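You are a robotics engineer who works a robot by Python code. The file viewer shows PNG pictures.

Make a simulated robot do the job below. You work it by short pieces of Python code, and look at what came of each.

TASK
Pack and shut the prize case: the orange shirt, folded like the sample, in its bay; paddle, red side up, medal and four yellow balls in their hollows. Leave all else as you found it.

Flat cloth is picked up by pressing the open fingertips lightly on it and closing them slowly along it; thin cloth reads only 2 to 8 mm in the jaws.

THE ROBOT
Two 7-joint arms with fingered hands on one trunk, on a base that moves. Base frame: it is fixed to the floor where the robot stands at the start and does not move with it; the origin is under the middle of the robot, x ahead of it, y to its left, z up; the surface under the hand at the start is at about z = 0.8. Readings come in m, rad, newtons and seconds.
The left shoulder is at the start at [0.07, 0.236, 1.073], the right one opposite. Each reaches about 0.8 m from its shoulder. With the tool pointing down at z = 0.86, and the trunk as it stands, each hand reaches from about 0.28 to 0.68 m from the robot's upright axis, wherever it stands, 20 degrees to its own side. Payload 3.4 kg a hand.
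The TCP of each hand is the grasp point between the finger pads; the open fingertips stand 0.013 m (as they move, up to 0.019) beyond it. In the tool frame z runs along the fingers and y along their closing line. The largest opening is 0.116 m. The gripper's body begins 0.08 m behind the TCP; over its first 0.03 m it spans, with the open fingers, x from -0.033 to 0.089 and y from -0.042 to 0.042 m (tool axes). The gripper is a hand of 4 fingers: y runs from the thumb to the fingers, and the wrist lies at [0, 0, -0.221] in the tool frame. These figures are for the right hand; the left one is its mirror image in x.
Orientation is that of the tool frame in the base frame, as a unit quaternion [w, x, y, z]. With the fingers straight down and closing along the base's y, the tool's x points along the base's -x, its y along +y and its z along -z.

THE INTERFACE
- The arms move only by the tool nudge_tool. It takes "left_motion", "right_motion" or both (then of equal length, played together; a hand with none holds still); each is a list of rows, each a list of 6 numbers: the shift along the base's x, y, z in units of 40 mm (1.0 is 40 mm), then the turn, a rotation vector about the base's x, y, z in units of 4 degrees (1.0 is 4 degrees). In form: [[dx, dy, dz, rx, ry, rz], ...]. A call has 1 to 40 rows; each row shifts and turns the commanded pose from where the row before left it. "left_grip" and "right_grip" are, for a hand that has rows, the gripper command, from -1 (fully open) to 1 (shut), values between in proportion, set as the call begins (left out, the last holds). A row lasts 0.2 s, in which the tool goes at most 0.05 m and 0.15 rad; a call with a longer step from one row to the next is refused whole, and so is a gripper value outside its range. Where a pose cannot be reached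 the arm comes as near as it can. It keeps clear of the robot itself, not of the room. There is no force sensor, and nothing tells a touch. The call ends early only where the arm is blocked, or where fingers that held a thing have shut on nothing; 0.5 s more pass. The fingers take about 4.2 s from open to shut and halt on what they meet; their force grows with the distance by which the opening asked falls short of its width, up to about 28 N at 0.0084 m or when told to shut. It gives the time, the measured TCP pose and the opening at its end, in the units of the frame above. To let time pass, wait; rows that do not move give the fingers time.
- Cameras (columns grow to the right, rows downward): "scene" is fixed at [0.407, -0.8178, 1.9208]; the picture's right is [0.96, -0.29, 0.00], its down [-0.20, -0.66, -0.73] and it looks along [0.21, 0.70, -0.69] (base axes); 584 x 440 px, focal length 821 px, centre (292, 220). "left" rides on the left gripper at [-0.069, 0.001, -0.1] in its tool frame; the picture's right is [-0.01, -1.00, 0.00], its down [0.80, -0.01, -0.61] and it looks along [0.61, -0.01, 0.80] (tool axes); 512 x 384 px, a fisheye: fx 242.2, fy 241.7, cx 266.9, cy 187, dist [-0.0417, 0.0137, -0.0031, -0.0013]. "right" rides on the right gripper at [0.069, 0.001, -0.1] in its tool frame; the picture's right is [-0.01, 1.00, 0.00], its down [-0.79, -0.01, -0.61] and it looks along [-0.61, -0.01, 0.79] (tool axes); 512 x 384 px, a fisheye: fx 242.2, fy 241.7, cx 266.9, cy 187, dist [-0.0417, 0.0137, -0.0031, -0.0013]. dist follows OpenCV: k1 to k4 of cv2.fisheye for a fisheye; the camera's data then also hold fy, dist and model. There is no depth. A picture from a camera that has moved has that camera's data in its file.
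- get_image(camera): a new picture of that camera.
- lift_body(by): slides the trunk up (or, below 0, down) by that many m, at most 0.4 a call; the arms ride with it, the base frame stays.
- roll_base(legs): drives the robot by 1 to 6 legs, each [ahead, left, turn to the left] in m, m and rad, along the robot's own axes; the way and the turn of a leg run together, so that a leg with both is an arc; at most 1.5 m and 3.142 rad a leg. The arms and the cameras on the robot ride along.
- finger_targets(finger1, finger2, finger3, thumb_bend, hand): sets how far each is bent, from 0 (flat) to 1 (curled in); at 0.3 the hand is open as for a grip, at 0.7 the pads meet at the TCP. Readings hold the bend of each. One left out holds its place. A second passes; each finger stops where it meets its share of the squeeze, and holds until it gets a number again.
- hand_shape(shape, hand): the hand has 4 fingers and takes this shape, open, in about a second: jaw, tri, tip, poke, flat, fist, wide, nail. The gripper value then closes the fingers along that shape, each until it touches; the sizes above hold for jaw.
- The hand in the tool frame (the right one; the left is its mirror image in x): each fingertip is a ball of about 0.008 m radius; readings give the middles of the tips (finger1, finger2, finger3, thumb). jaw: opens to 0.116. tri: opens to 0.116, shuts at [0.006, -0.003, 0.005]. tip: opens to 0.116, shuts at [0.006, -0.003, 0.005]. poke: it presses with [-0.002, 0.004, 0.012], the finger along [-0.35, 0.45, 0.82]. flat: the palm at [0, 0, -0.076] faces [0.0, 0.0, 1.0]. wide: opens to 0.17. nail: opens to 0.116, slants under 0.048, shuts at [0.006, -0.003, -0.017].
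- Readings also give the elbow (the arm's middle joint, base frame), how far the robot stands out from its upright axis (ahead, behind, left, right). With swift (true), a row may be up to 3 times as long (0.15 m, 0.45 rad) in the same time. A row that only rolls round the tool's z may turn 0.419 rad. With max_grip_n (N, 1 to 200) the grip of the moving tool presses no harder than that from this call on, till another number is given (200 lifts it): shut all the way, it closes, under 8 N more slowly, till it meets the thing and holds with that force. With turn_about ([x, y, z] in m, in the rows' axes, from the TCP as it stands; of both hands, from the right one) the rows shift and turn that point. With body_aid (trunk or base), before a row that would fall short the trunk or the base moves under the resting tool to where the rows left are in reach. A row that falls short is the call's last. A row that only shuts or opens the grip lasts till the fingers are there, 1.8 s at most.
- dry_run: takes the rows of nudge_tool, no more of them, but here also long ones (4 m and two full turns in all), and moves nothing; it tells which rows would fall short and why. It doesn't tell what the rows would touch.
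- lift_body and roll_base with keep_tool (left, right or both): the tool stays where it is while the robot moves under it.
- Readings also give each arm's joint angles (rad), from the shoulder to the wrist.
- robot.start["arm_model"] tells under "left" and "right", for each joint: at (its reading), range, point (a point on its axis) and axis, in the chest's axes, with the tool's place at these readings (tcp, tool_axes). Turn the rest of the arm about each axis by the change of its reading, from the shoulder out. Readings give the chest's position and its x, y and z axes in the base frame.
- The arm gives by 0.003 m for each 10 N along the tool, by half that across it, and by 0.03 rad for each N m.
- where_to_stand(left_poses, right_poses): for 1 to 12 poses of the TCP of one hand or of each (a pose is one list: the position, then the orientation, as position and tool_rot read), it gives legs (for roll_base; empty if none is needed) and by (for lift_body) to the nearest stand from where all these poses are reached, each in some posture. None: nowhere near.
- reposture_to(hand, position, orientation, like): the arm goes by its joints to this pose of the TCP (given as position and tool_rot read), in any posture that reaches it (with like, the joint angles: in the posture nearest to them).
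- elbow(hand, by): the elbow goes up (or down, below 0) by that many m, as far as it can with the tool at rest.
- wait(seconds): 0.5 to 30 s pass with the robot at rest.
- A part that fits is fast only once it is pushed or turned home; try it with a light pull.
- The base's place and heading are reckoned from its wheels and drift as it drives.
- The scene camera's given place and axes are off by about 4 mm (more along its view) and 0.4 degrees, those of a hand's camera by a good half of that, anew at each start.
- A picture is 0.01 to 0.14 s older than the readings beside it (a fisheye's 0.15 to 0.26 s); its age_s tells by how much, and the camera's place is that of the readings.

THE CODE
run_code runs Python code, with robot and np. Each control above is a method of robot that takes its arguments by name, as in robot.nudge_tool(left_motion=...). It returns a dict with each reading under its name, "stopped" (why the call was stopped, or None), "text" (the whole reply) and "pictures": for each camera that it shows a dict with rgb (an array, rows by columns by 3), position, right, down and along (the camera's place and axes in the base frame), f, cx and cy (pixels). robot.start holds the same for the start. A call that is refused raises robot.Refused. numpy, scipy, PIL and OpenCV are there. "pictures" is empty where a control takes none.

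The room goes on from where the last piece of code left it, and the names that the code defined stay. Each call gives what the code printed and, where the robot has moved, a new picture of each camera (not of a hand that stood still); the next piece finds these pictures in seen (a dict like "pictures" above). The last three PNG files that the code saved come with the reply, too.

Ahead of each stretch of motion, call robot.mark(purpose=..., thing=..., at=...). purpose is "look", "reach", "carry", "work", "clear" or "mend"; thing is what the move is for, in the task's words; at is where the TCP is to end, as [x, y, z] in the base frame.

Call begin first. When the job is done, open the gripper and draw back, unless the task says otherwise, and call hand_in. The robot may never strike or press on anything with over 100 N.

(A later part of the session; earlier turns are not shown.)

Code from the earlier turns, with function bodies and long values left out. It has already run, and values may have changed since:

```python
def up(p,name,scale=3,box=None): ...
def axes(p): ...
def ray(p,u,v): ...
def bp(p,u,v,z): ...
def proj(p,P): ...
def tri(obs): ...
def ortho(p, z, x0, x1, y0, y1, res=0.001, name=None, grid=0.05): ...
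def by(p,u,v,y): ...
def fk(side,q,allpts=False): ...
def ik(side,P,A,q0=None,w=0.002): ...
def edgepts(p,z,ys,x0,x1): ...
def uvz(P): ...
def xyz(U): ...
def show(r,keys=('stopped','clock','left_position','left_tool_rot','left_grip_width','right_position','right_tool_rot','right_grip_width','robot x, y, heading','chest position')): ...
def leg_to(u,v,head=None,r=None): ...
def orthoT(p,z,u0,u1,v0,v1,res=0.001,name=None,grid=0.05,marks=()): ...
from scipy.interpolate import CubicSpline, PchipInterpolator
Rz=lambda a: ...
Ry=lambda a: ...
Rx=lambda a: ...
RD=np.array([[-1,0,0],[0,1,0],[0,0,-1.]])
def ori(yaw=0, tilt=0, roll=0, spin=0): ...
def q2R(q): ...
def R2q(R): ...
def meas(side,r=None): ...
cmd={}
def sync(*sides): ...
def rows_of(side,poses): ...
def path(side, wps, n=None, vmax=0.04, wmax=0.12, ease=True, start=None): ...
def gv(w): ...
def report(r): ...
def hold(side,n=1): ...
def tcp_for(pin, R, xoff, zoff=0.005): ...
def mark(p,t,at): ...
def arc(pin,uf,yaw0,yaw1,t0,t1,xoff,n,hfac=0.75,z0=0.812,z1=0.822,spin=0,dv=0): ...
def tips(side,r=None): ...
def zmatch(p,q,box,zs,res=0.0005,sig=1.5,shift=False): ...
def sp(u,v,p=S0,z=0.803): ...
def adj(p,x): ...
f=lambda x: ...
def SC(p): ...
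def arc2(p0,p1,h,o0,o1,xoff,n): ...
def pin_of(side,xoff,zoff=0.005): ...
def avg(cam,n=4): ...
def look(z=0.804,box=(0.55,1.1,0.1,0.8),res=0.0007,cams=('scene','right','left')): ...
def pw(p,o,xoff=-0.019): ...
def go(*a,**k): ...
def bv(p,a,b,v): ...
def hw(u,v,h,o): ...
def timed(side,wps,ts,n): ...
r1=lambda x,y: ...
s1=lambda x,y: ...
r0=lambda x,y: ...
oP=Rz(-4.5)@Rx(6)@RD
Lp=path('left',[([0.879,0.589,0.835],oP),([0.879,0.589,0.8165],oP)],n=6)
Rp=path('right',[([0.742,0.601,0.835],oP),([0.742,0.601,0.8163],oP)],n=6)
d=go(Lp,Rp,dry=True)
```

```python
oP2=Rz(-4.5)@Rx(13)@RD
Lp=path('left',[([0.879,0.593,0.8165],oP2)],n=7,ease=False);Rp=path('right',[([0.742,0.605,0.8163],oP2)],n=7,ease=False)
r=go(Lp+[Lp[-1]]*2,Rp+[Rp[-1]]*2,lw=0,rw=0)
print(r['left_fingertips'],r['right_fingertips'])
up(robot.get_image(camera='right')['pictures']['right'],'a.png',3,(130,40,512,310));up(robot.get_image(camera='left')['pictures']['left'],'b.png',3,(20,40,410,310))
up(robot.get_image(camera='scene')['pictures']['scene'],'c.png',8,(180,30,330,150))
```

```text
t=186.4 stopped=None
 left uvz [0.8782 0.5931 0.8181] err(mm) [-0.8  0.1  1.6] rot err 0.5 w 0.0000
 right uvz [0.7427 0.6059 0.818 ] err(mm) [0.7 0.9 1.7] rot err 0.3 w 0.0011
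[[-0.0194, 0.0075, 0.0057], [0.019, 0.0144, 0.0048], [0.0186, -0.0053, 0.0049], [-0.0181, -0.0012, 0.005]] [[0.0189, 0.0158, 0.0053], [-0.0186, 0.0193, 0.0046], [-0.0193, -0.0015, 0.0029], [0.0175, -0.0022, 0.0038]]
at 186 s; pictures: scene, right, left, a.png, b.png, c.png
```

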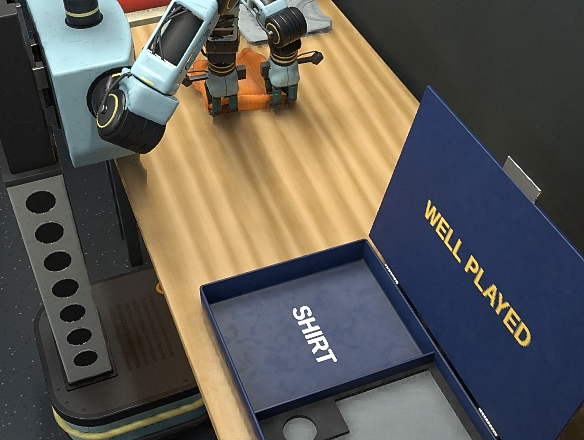

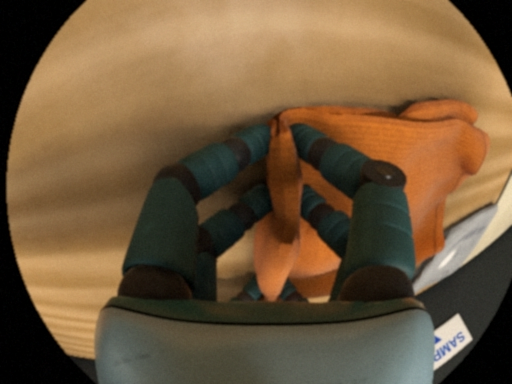

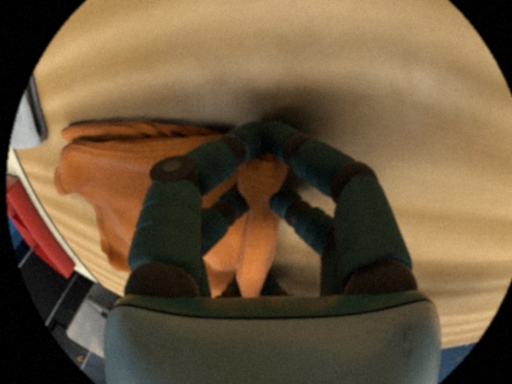

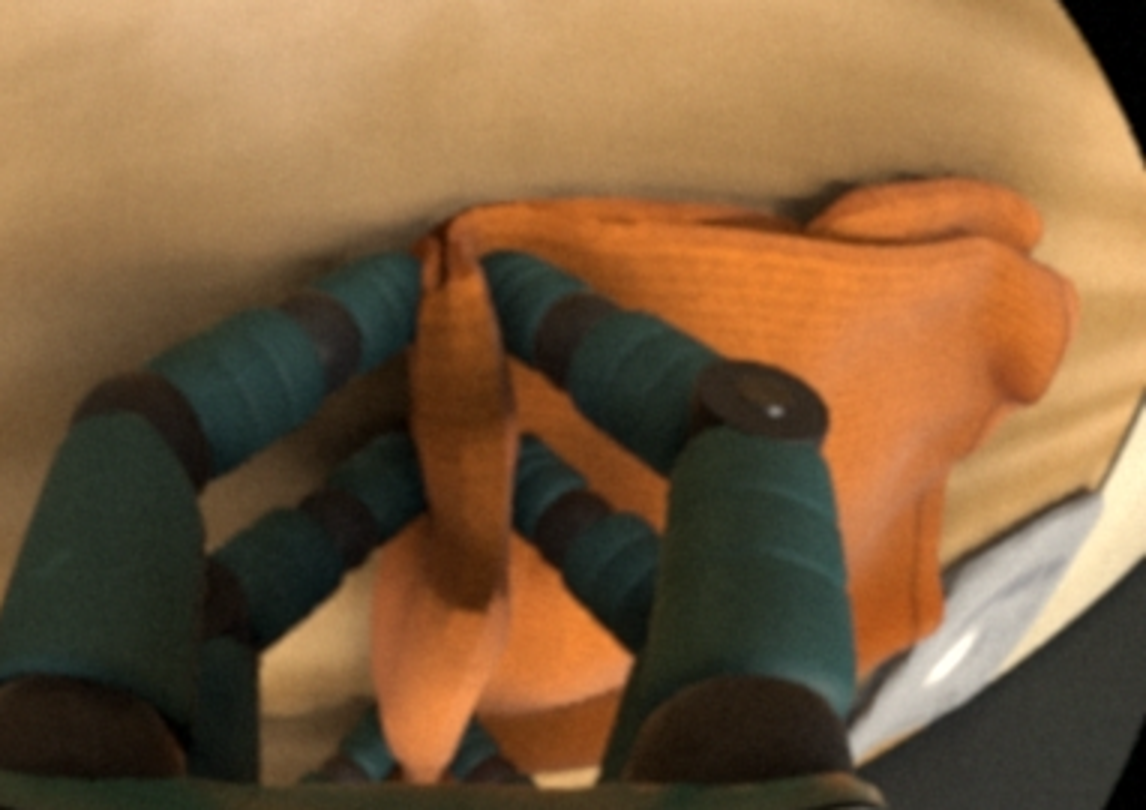

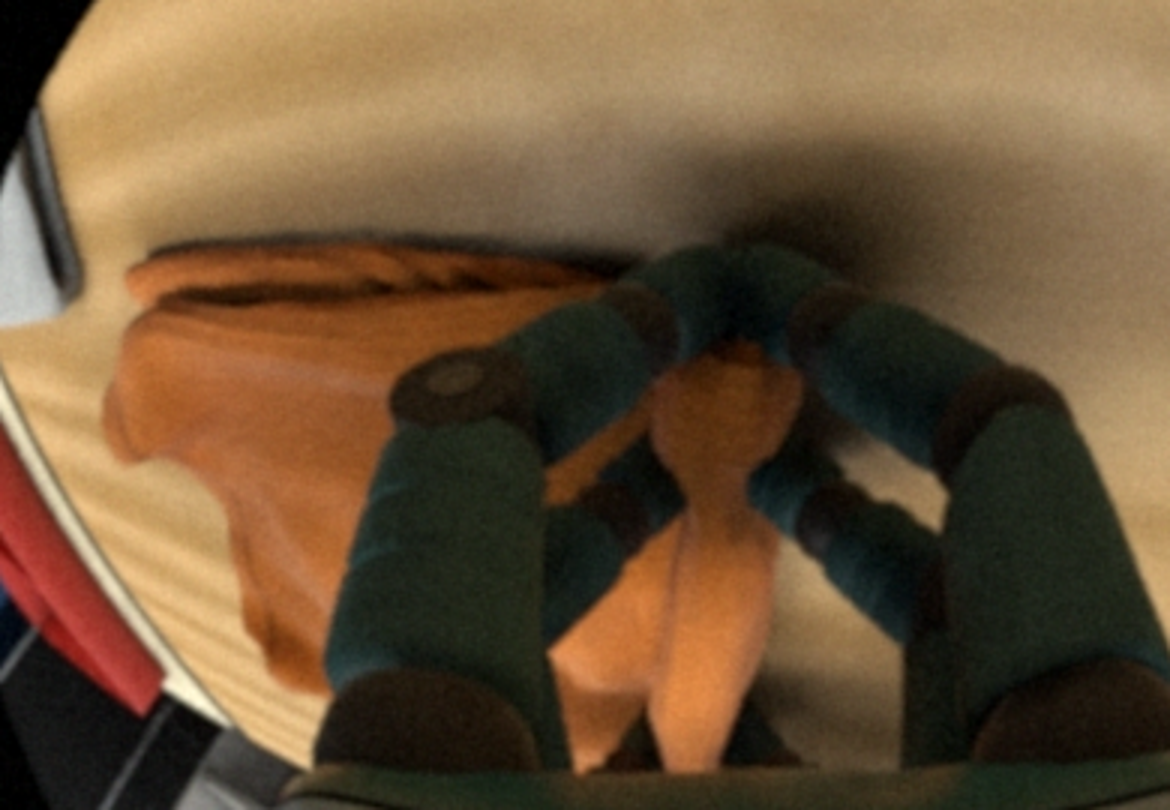

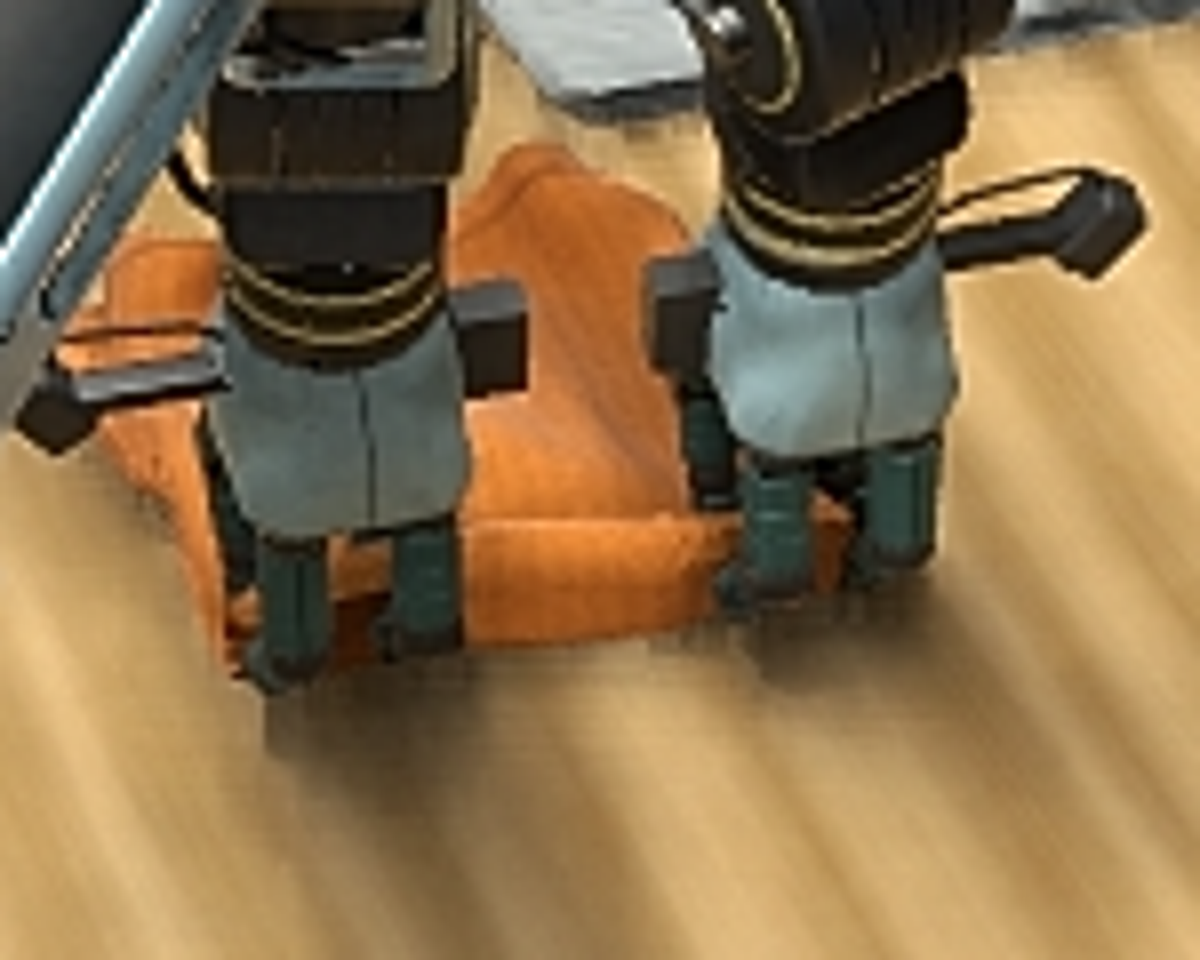

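```python
HS=0.0688
def pair(C,yaw,roll=0,hs=None):
    hs=hs or HS
    o=Rz(yaw)@Rx(roll)@RD;d=Rz(yaw)@np.array([hs,0,0])
    return (np.asarray(C,float)+d,o),(np.asarray(C,float)-d,o)
def pairpath(keys,ts,n,a=0.15):
    K=np.array(keys,float);f=PchipInterpolator(ts,K)
    s_=np.arange(1,n+1)/n;v=1/(1-a)
    s_=np.where(s_<a,v*s_**2/(2*a),np.where(s_>1-a,1-v*(1-s_)**2/(2*a),v*(s_-a/2)))*ts[-1]
    ps=[pair(f(x)[:3],f(x)[3],f(x)[4]) for x in s_]
    return [p[0] for p in ps],[p[1] for p in ps]
keys=[[0.8105,0.599,0.8165,-5,13],[0.81,0.595,0.87,-5,8],[0.81,0.58,1.02,0,0],[0.815,0.55,1.09,40,0],[0.82,0.525,1.105,90,0]]
Lp,Rp=pairpath(keys,[0,0.12,0.42,0.7,1],32)
d=go(Lp,Rp,dry=True)
if 'every row is in reach' in d['text']:
    mark('carry','orange shirt, to its bay',[0.615,0.015,0.84])
    r=go(Lp,Rp)
    up(robot.get_image(camera='scene')['pictures']['scene'],'c.png',5,(170,0,400,200))
```

```text
every row is in reach
left fingertips at the last pose, as now bent (base frame): [[0.758, 0.68, 1.099], [0.754, 0.641, 1.1], [0.773, 0.643, 1.1], [0.766, 0.68, 1.1]]
right fingertips at the last pose, as now bent (base frame): [[0.765, 0.505, 1.1], [0.758, 0.543, 1.101], [0.778, 0.544, 1.102], [0.783, 0.508, 1.101]]
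t=193.9 stopped=None
 left uvz [0.8197 0.5935 1.1054] err(mm) [-0.3 -0.3  0.4] rot err 0.3 w 0.0000
 right uvz [0.8208 0.4565 1.1054] err(mm) [0.8 0.3 0.4] rot err 0.3 w 0.0011
at 194 s; pictures: scene, right, left, c.png
```

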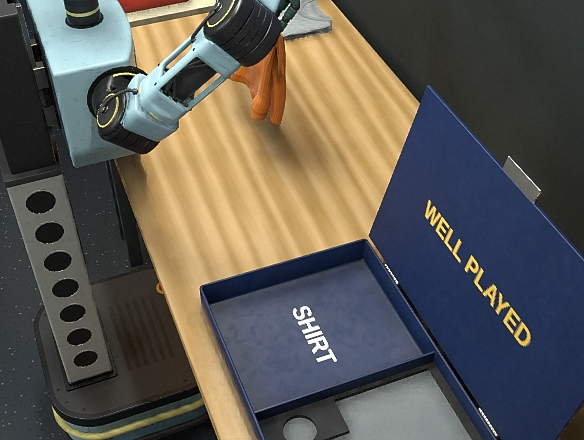

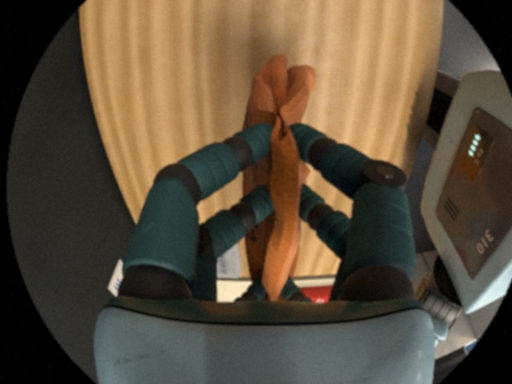

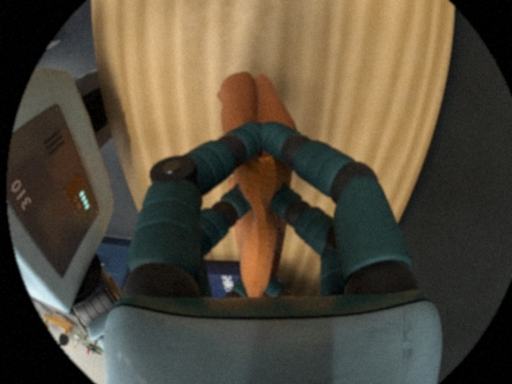

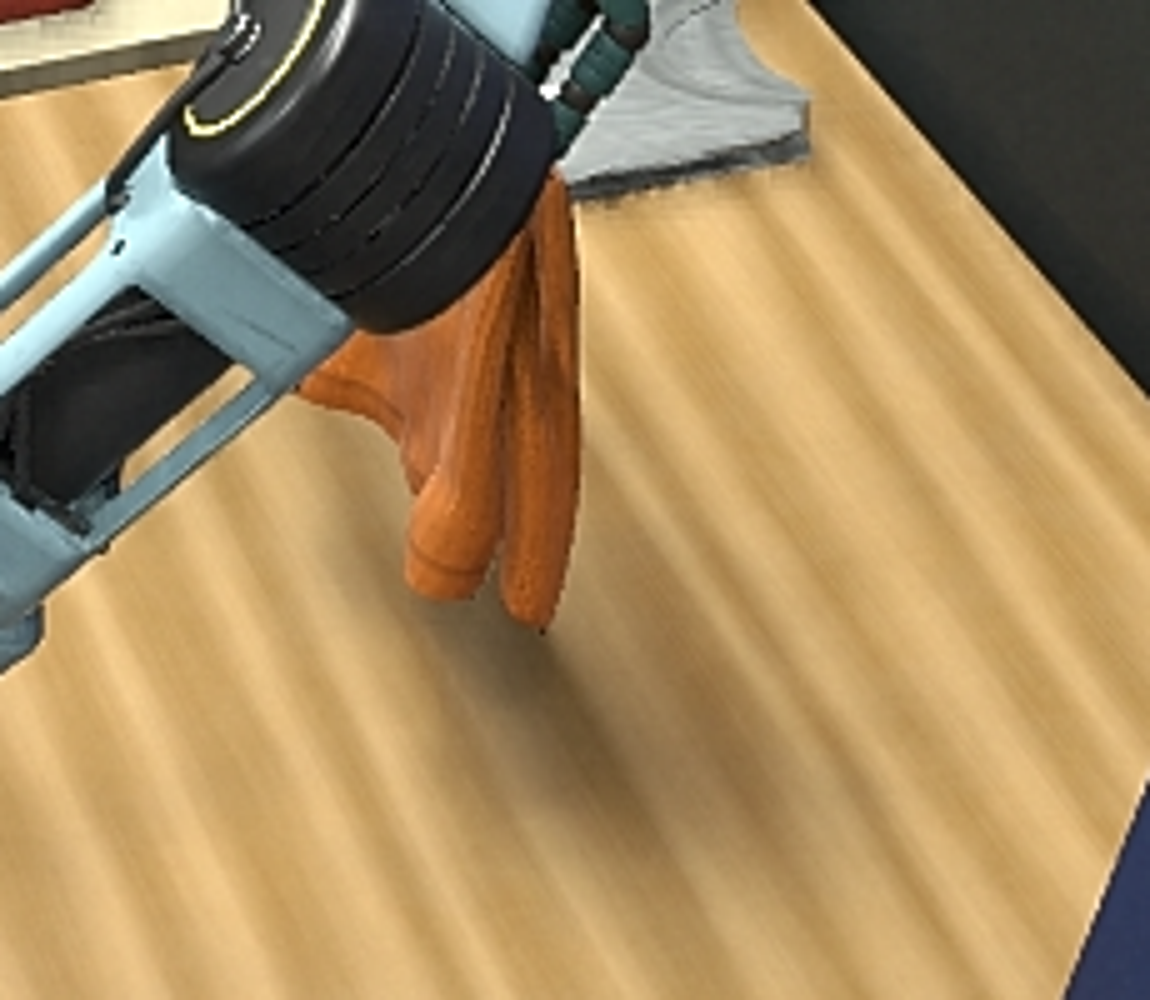

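```python
lg=leg_to(0.335,-0.054);print(lg)
last=robot.roll_base(legs=[lg]);sync();report(last);print(last['robot x, y, heading'])
look(z=0.853,box=(0.48,0.98,-0.36,0.24),res=0.0006,cams=('right','left'))
up(robot.get_image(camera='scene')['pictures']['scene'],'c.png',2.5)
```

```text
[-0.09035652842883767, -0.5790524525374486, -0.008351531278275023]
t=197.9 stopped=None
 left uvz [0.729  0.0116 1.105 ] err(mm) [0. 0. 0.] rot err 0.0 w 0.0000
 right uvz [ 0.7279 -0.1249  1.1053] err(mm) [0. 0. 0.] rot err 0.0 w 0.0011
[0.3336, -0.0194, 0.08]
at 198 s; pictures: scene, right, left, a.png, b.png, c.png
```

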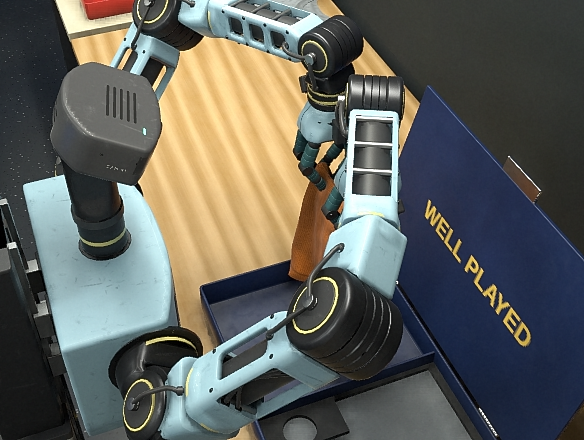

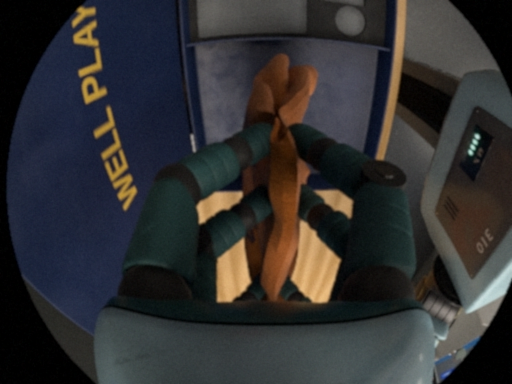

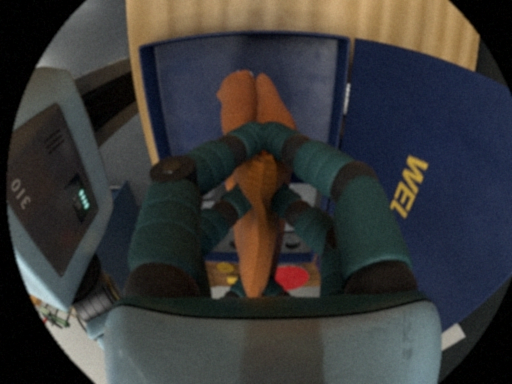

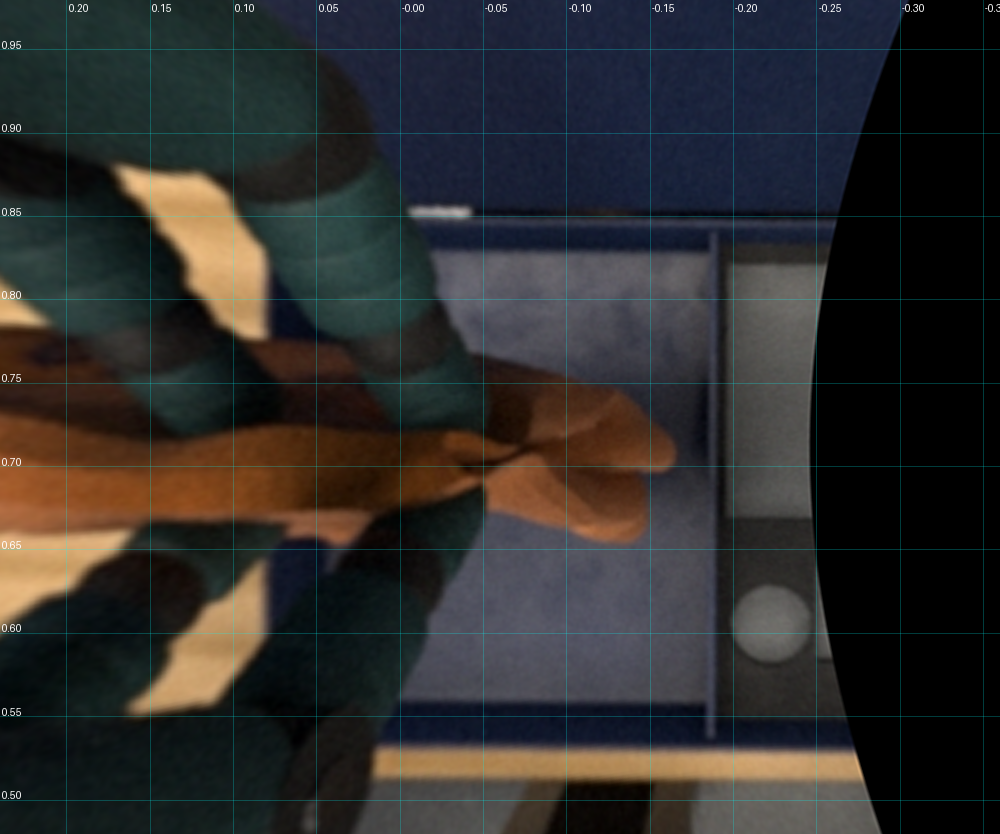

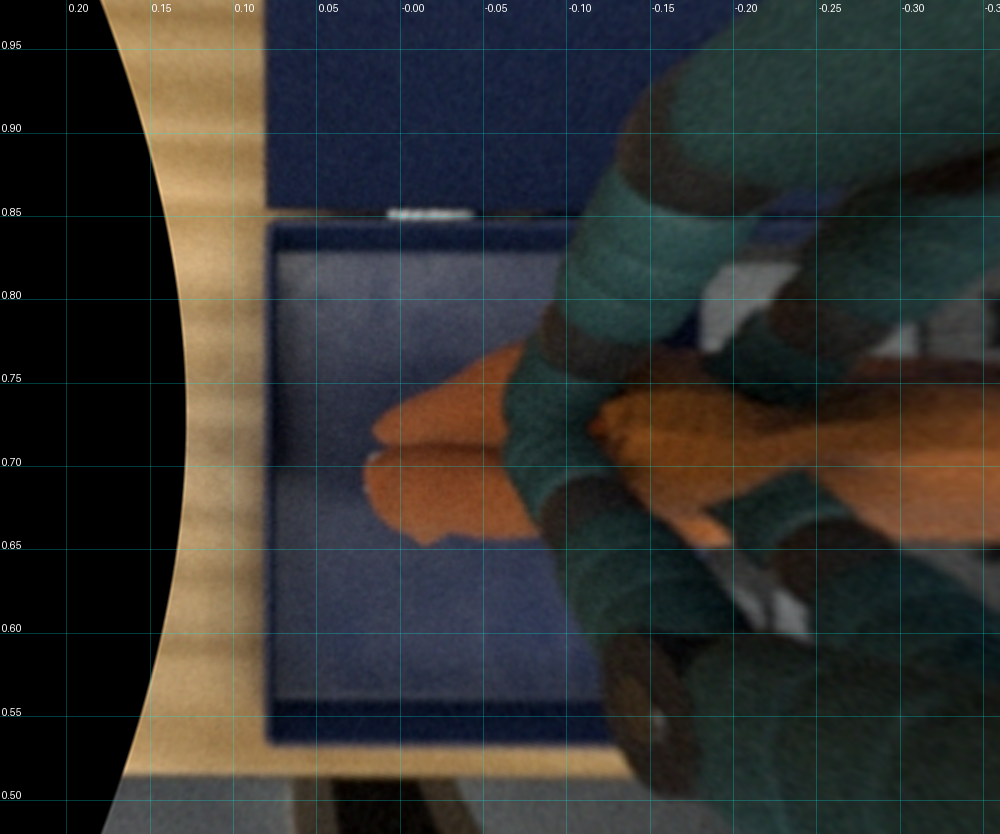

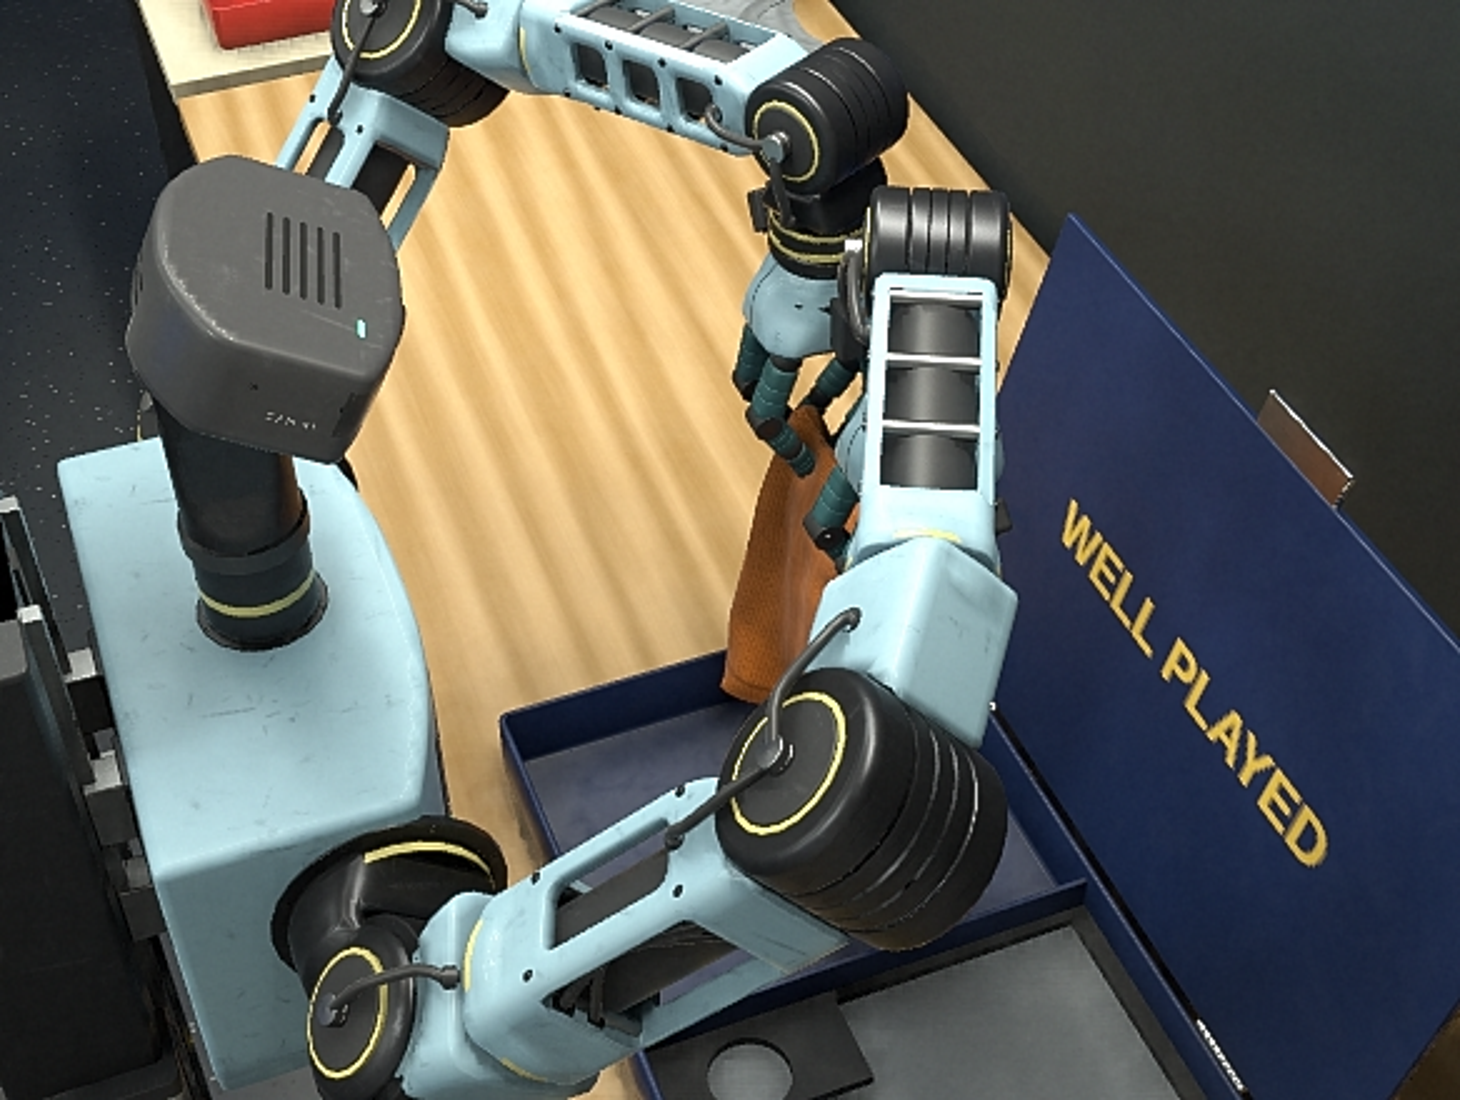

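```python
C0=(cmd['left'][0]+cmd['right'][0])/2;print(C0)
keys=[[*C0,89.3,0],[0.785,-0.048,1.08,90,-8],[0.822,-0.046,1.045,90,-12],[0.824,-0.046,1.018,90,-12],[0.777,-0.046,0.999,90,-12],[0.712,-0.046,0.943,90,-10],[0.665,-0.046,0.90,90,-6]]
Lp,Rp=pairpath(keys,[0,0.13,0.26,0.38,0.56,0.8,1],34,a=0.1)
d=go(Lp+[pair([0.61,-0.046,0.84],90,5)[0]],Rp+[pair([0.61,-0.046,0.84],90,5)[1]],dry=True)
if 'every row is in reach' in d['text']:
    r=go(Lp,Rp)
    look(z=0.82,box=(0.50,0.90,-0.24,0.12),res=0.0004,cams=('right','left'))
    up(robot.get_image(camera='scene')['pictures']['scene'],'c.png',4.5,(180,190,450,430))
```

```text
[ 0.7285 -0.0566  1.1052]
every row is in reach
left fingertips at the last pose, as now bent (base frame): [[0.597, 0.091, 0.835], [0.594, 0.053, 0.836], [0.612, 0.054, 0.835], [0.605, 0.092, 0.835]]
right fingertips at the last pose, as now bent (base frame): [[0.603, -0.085, 0.836], [0.597, -0.047, 0.838], [0.616, -0.045, 0.837], [0.62, -0.083, 0.836]]
t=205.6 stopped=None
 left uvz [0.6649 0.0215 0.9003] err(mm) [-0.1 -1.3  0.3] rot err 0.2 w 0.0000
 right uvz [ 0.6645 -0.1161  0.9004] err(mm) [-0.5 -1.3  0.4] rot err 0.3 w 0.0011
at 206 s; pictures: scene, right, left, a.png, b.png, c.png
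```

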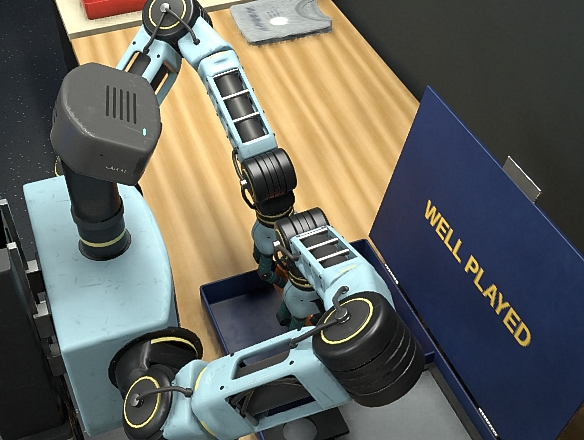

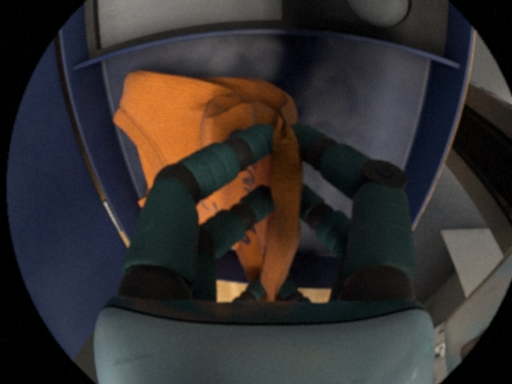

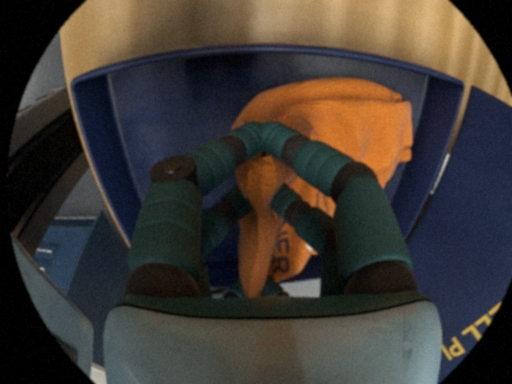

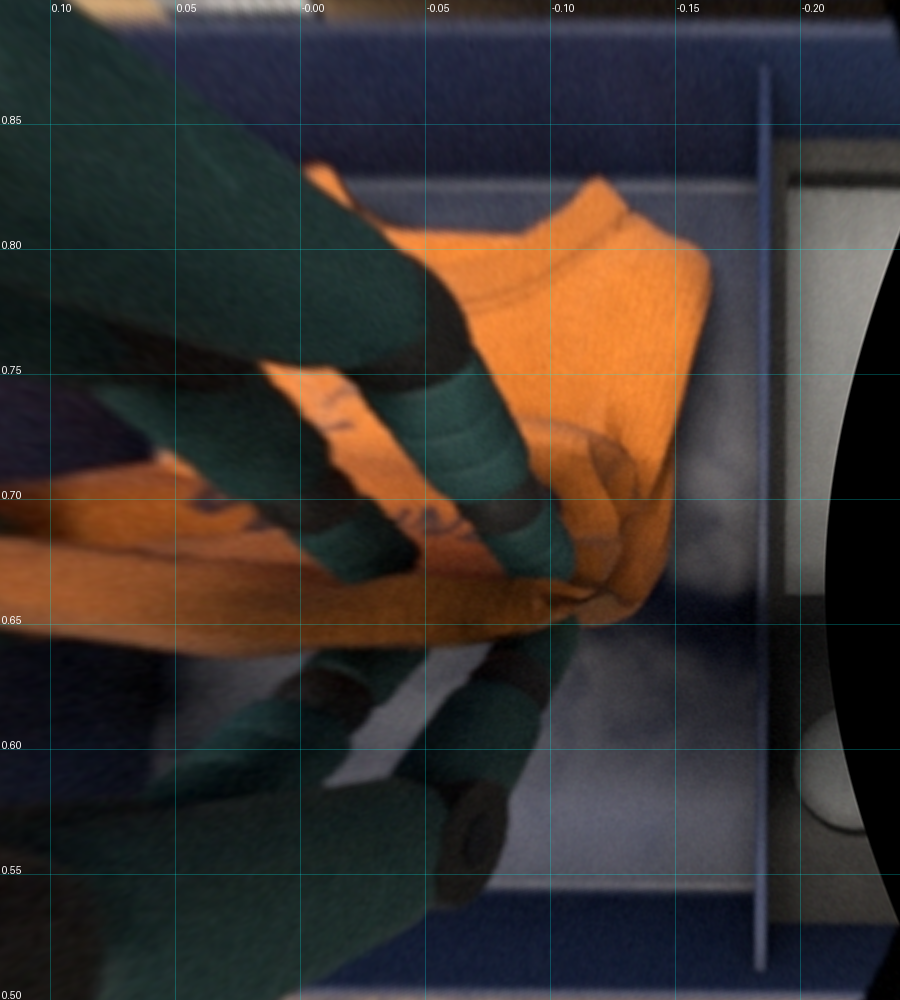

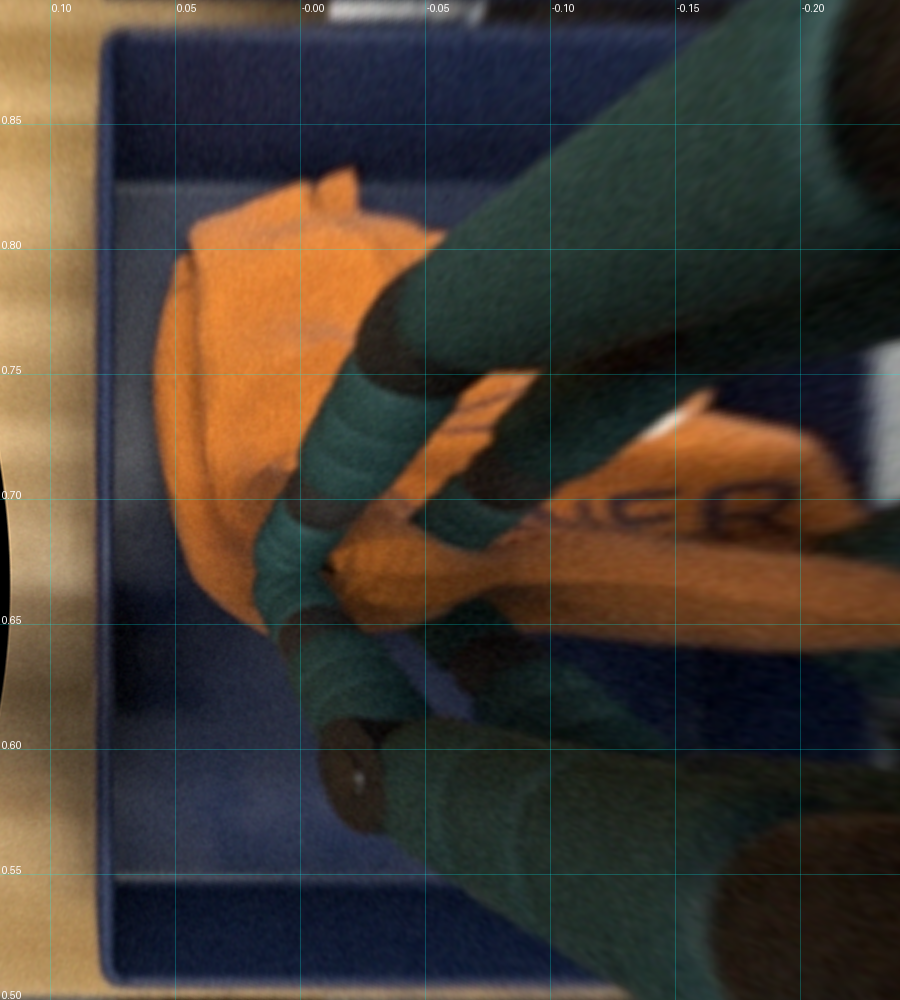

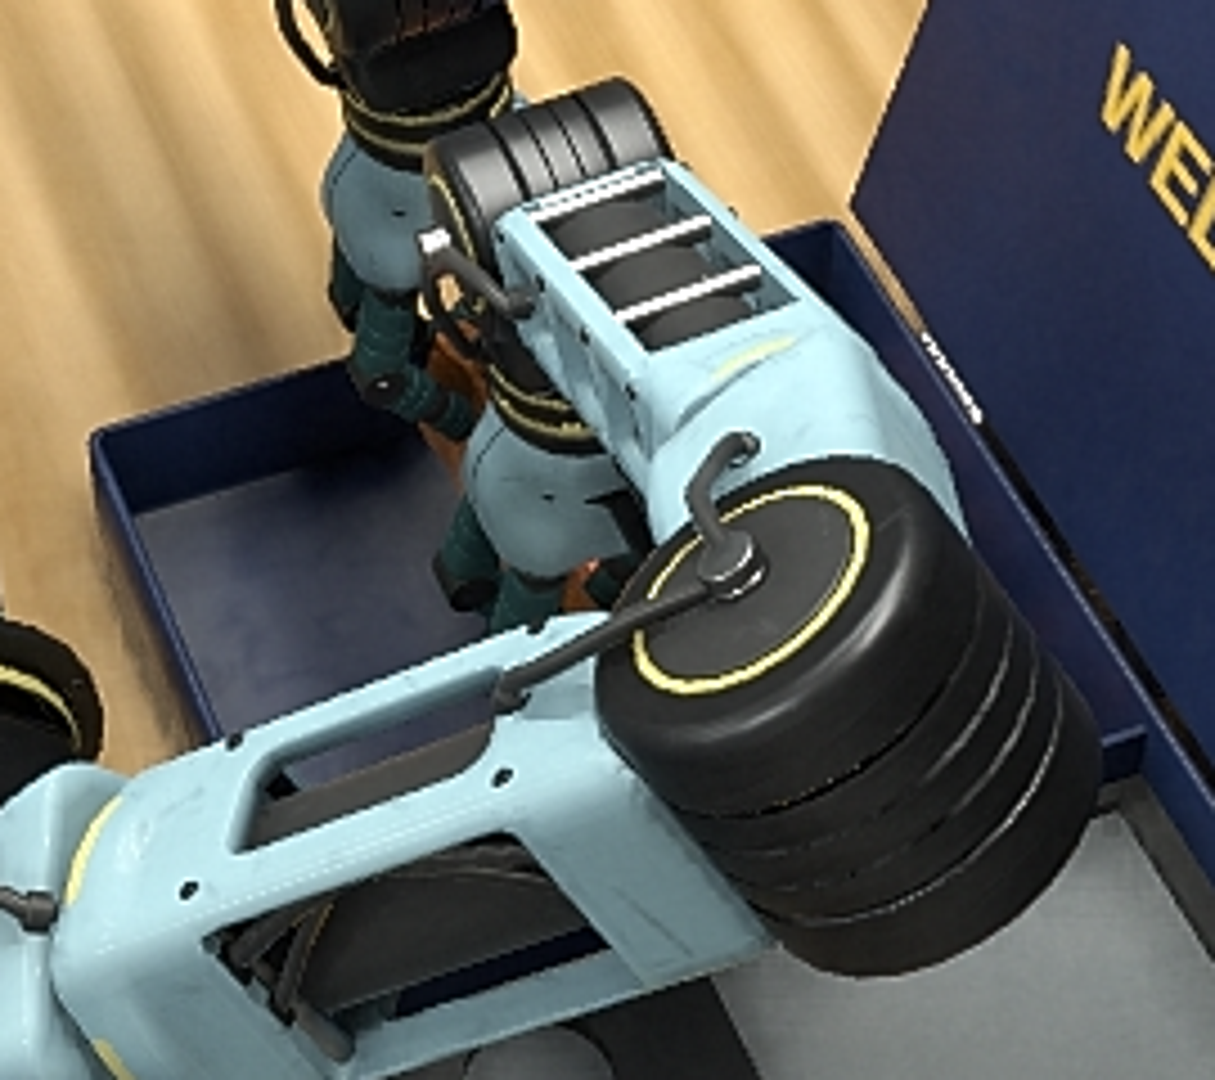

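```python
keys=[[0.665,-0.046,0.90,90,-6],[0.628,-0.046,0.866,90,-2],[0.606,-0.046,0.836,90,2]]
Lp,Rp=pairpath(keys,[0,0.5,1],9,a=0.2)
r=go(Lp,Rp)
up(robot.get_image(camera='right')['pictures']['right'],'a.png',2.2)
mark('clear','orange shirt, in its bay',[0.62,0.03,0.96])
keys=[[0.606,-0.046,0.836,90,2],[0.606,-0.046,0.838,90,2],[0.598,-0.046,0.862,90,4],[0.596,-0.046,0.89,90,4],[0.63,-0.046,0.98,90,0]]
Lp,Rp=pairpath(keys,[0,0.35,0.55,0.7,1],19,a=0.08)
r=go(Lp,Rp,lw=0.036,rw=0.036)
look(z=0.826,box=(0.50,0.90,-0.24,0.12),res=0.0004,cams=('right','left'))
```

```text
t=207.9 stopped=None
 left uvz [0.6057 0.0219 0.8363] err(mm) [-0.3 -0.9  0.3] rot err 0.1 w 0.0000
 right uvz [ 0.6058 -0.1159  0.8362] err(mm) [-0.2 -1.1  0.2] rot err 0.3 w 0.0013
t=212.8 stopped=None
 left uvz [0.6296 0.0221 0.9801] err(mm) [-0.4 -0.7  0.1] rot err 0.2 w 0.0352
 right uvz [ 0.6294 -0.1163  0.98  ] err(mm) [-0.6 -1.5  0. ] rot err 0.4 w 0.0348
at 213 s; pictures: scene, right, left, a.png, b.png
```

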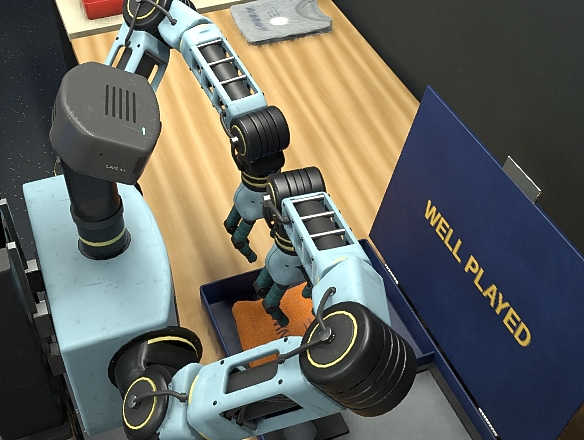

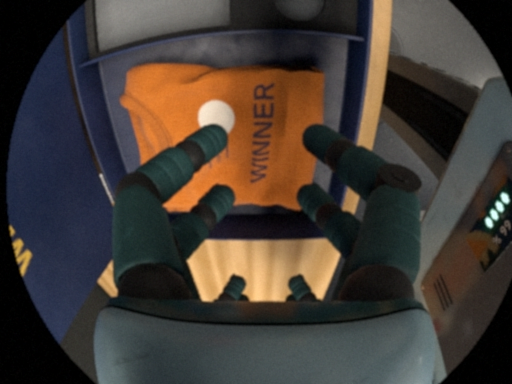

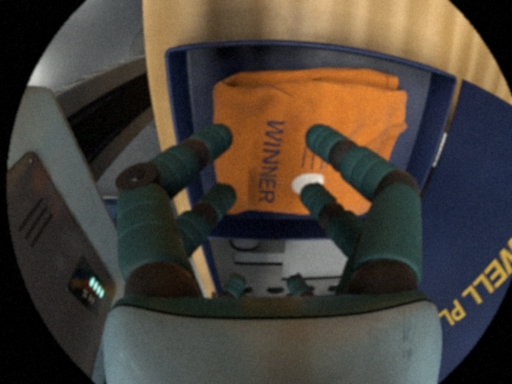

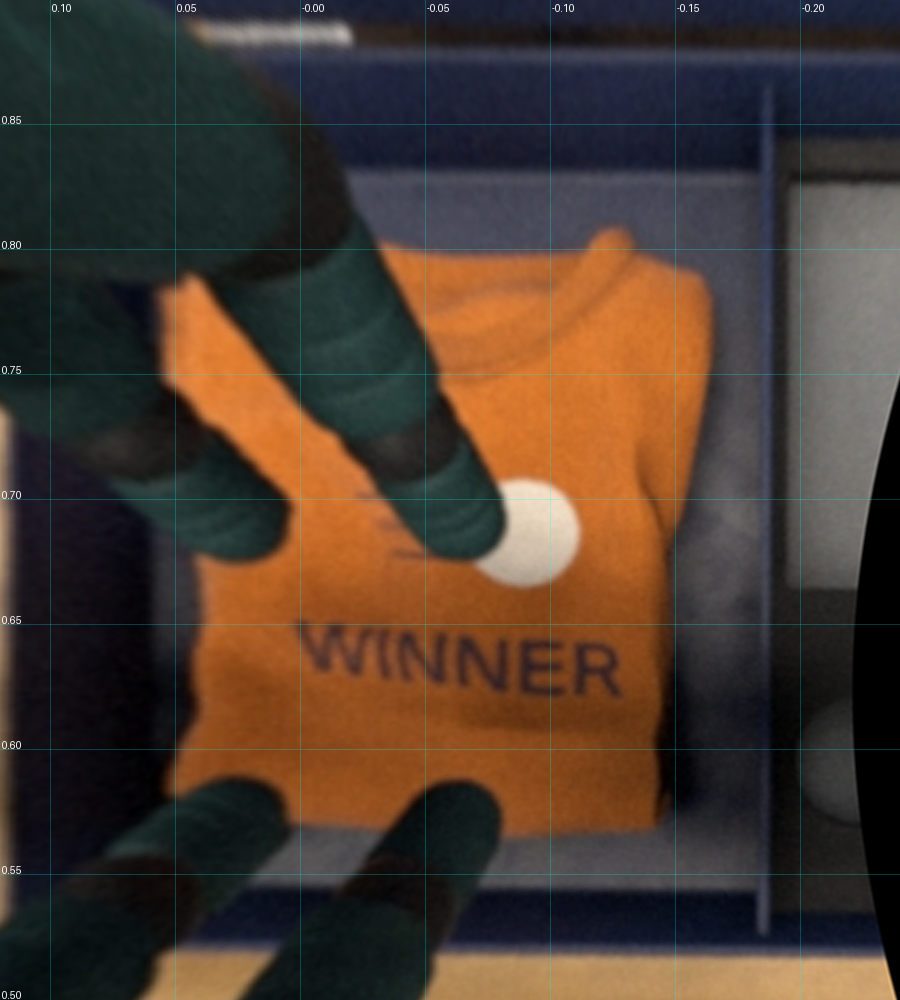

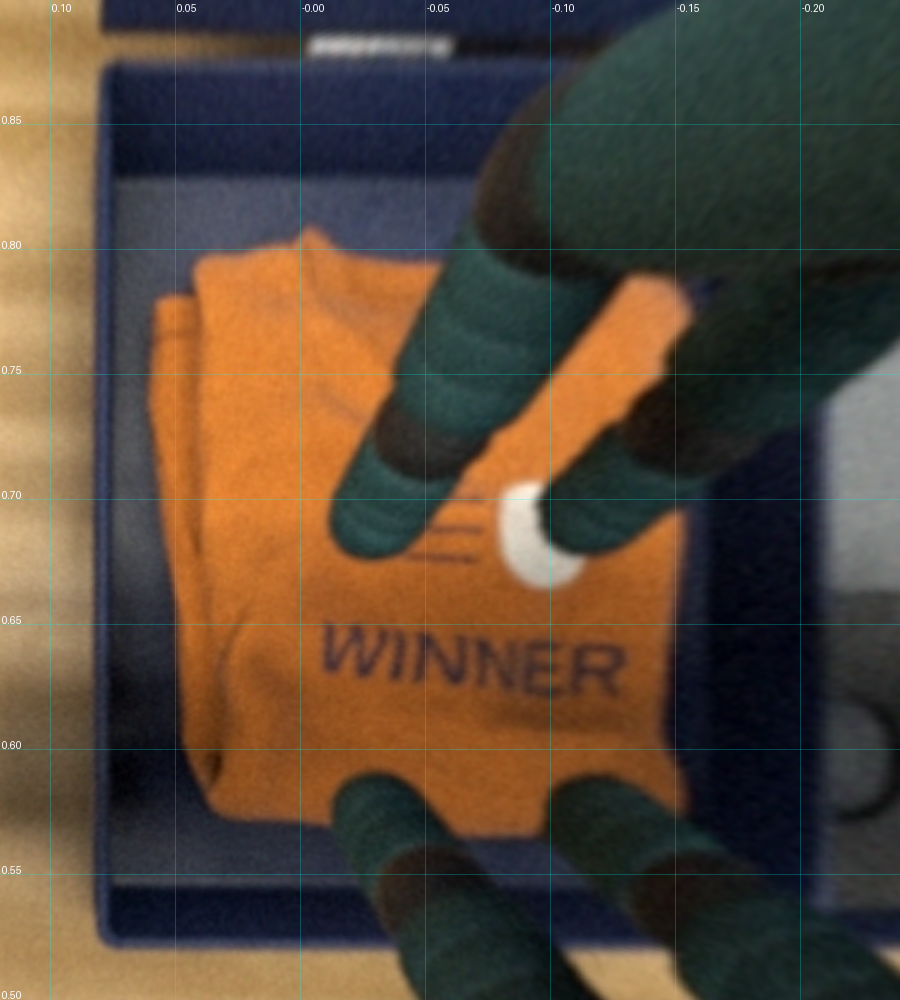

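```python
sync()
mark('work','orange shirt, pat its sides in',[0.752,0.084,0.8205])
Lp=path('left',[([0.69,0.08,0.96],ori(50)),([0.752,0.100,0.90],ori(3)),([0.752,0.100,0.88],ori(0))],n=17,wmax=0.14)
Rp=path('right',[([0.69,-0.185,0.96],ori(50)),([0.755,-0.210,0.90],ori(3)),([0.755,-0.210,0.88],ori(0))],n=17,wmax=0.14)
d=go(Lp,Rp,dry=True)
if 'every row is in reach' in d['text']:
    r=go(Lp,Rp,lw=0.06,rw=0.06)
    mk=np.r_[tips('left'),tips('right')];print(mk)
    PLl=robot.get_image(camera='left')['pictures']['left'];PRr=robot.get_image(camera='right')['pictures']['right']
    orthoT(PLl,0.812,0.62,0.88,-0.10,0.18,0.0003,'a.png',0.02,marks=mk)
    orthoT(PRr,0.826,0.62,0.88,-0.30,0.0,0.0003,'b.png',0.02,marks=mk)
    orthoT(PLl,0.853,0.62,0.88,-0.10,0.18,0.0003,'c.png',0.02,marks=mk)
```

```text
every row is in reach
left fingertips at the last pose, as now bent (base frame): [[0.758, 0.19, 0.875], [0.72, 0.187, 0.876], [0.724, 0.135, 0.875], [0.762, 0.138, 0.875]]
right fingertips at the last pose, as now bent (base frame): [[0.749, -0.121, 0.874], [0.787, -0.119, 0.874], [0.792, -0.169, 0.875], [0.754, -0.173, 0.875]]
t=216.8 stopped=None
 left uvz [0.752  0.0992 0.8796] err(mm) [-0.  -0.8 -0.4] rot err 0.5 w 0.0594
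 right uvz [ 0.7551 -0.21    0.8796] err(mm) [ 0.1  0.  -0.4] rot err 0.3 w 0.0601
[[ 0.7716  0.1372  0.8739]
 [ 0.7331  0.1371  0.8755]
 [ 0.7328  0.0618  0.875 ]
 [ 0.7703  0.0609  0.8749]
 [ 0.7358 -0.1728  0.8748]
 [ 0.7737 -0.1718  0.874 ]
 [ 0.7742 -0.2475  0.8747]
 [ 0.736  -0.248   0.8744]]
at 217 s; pictures: scene, right, left, a.png, b.png, c.png
```

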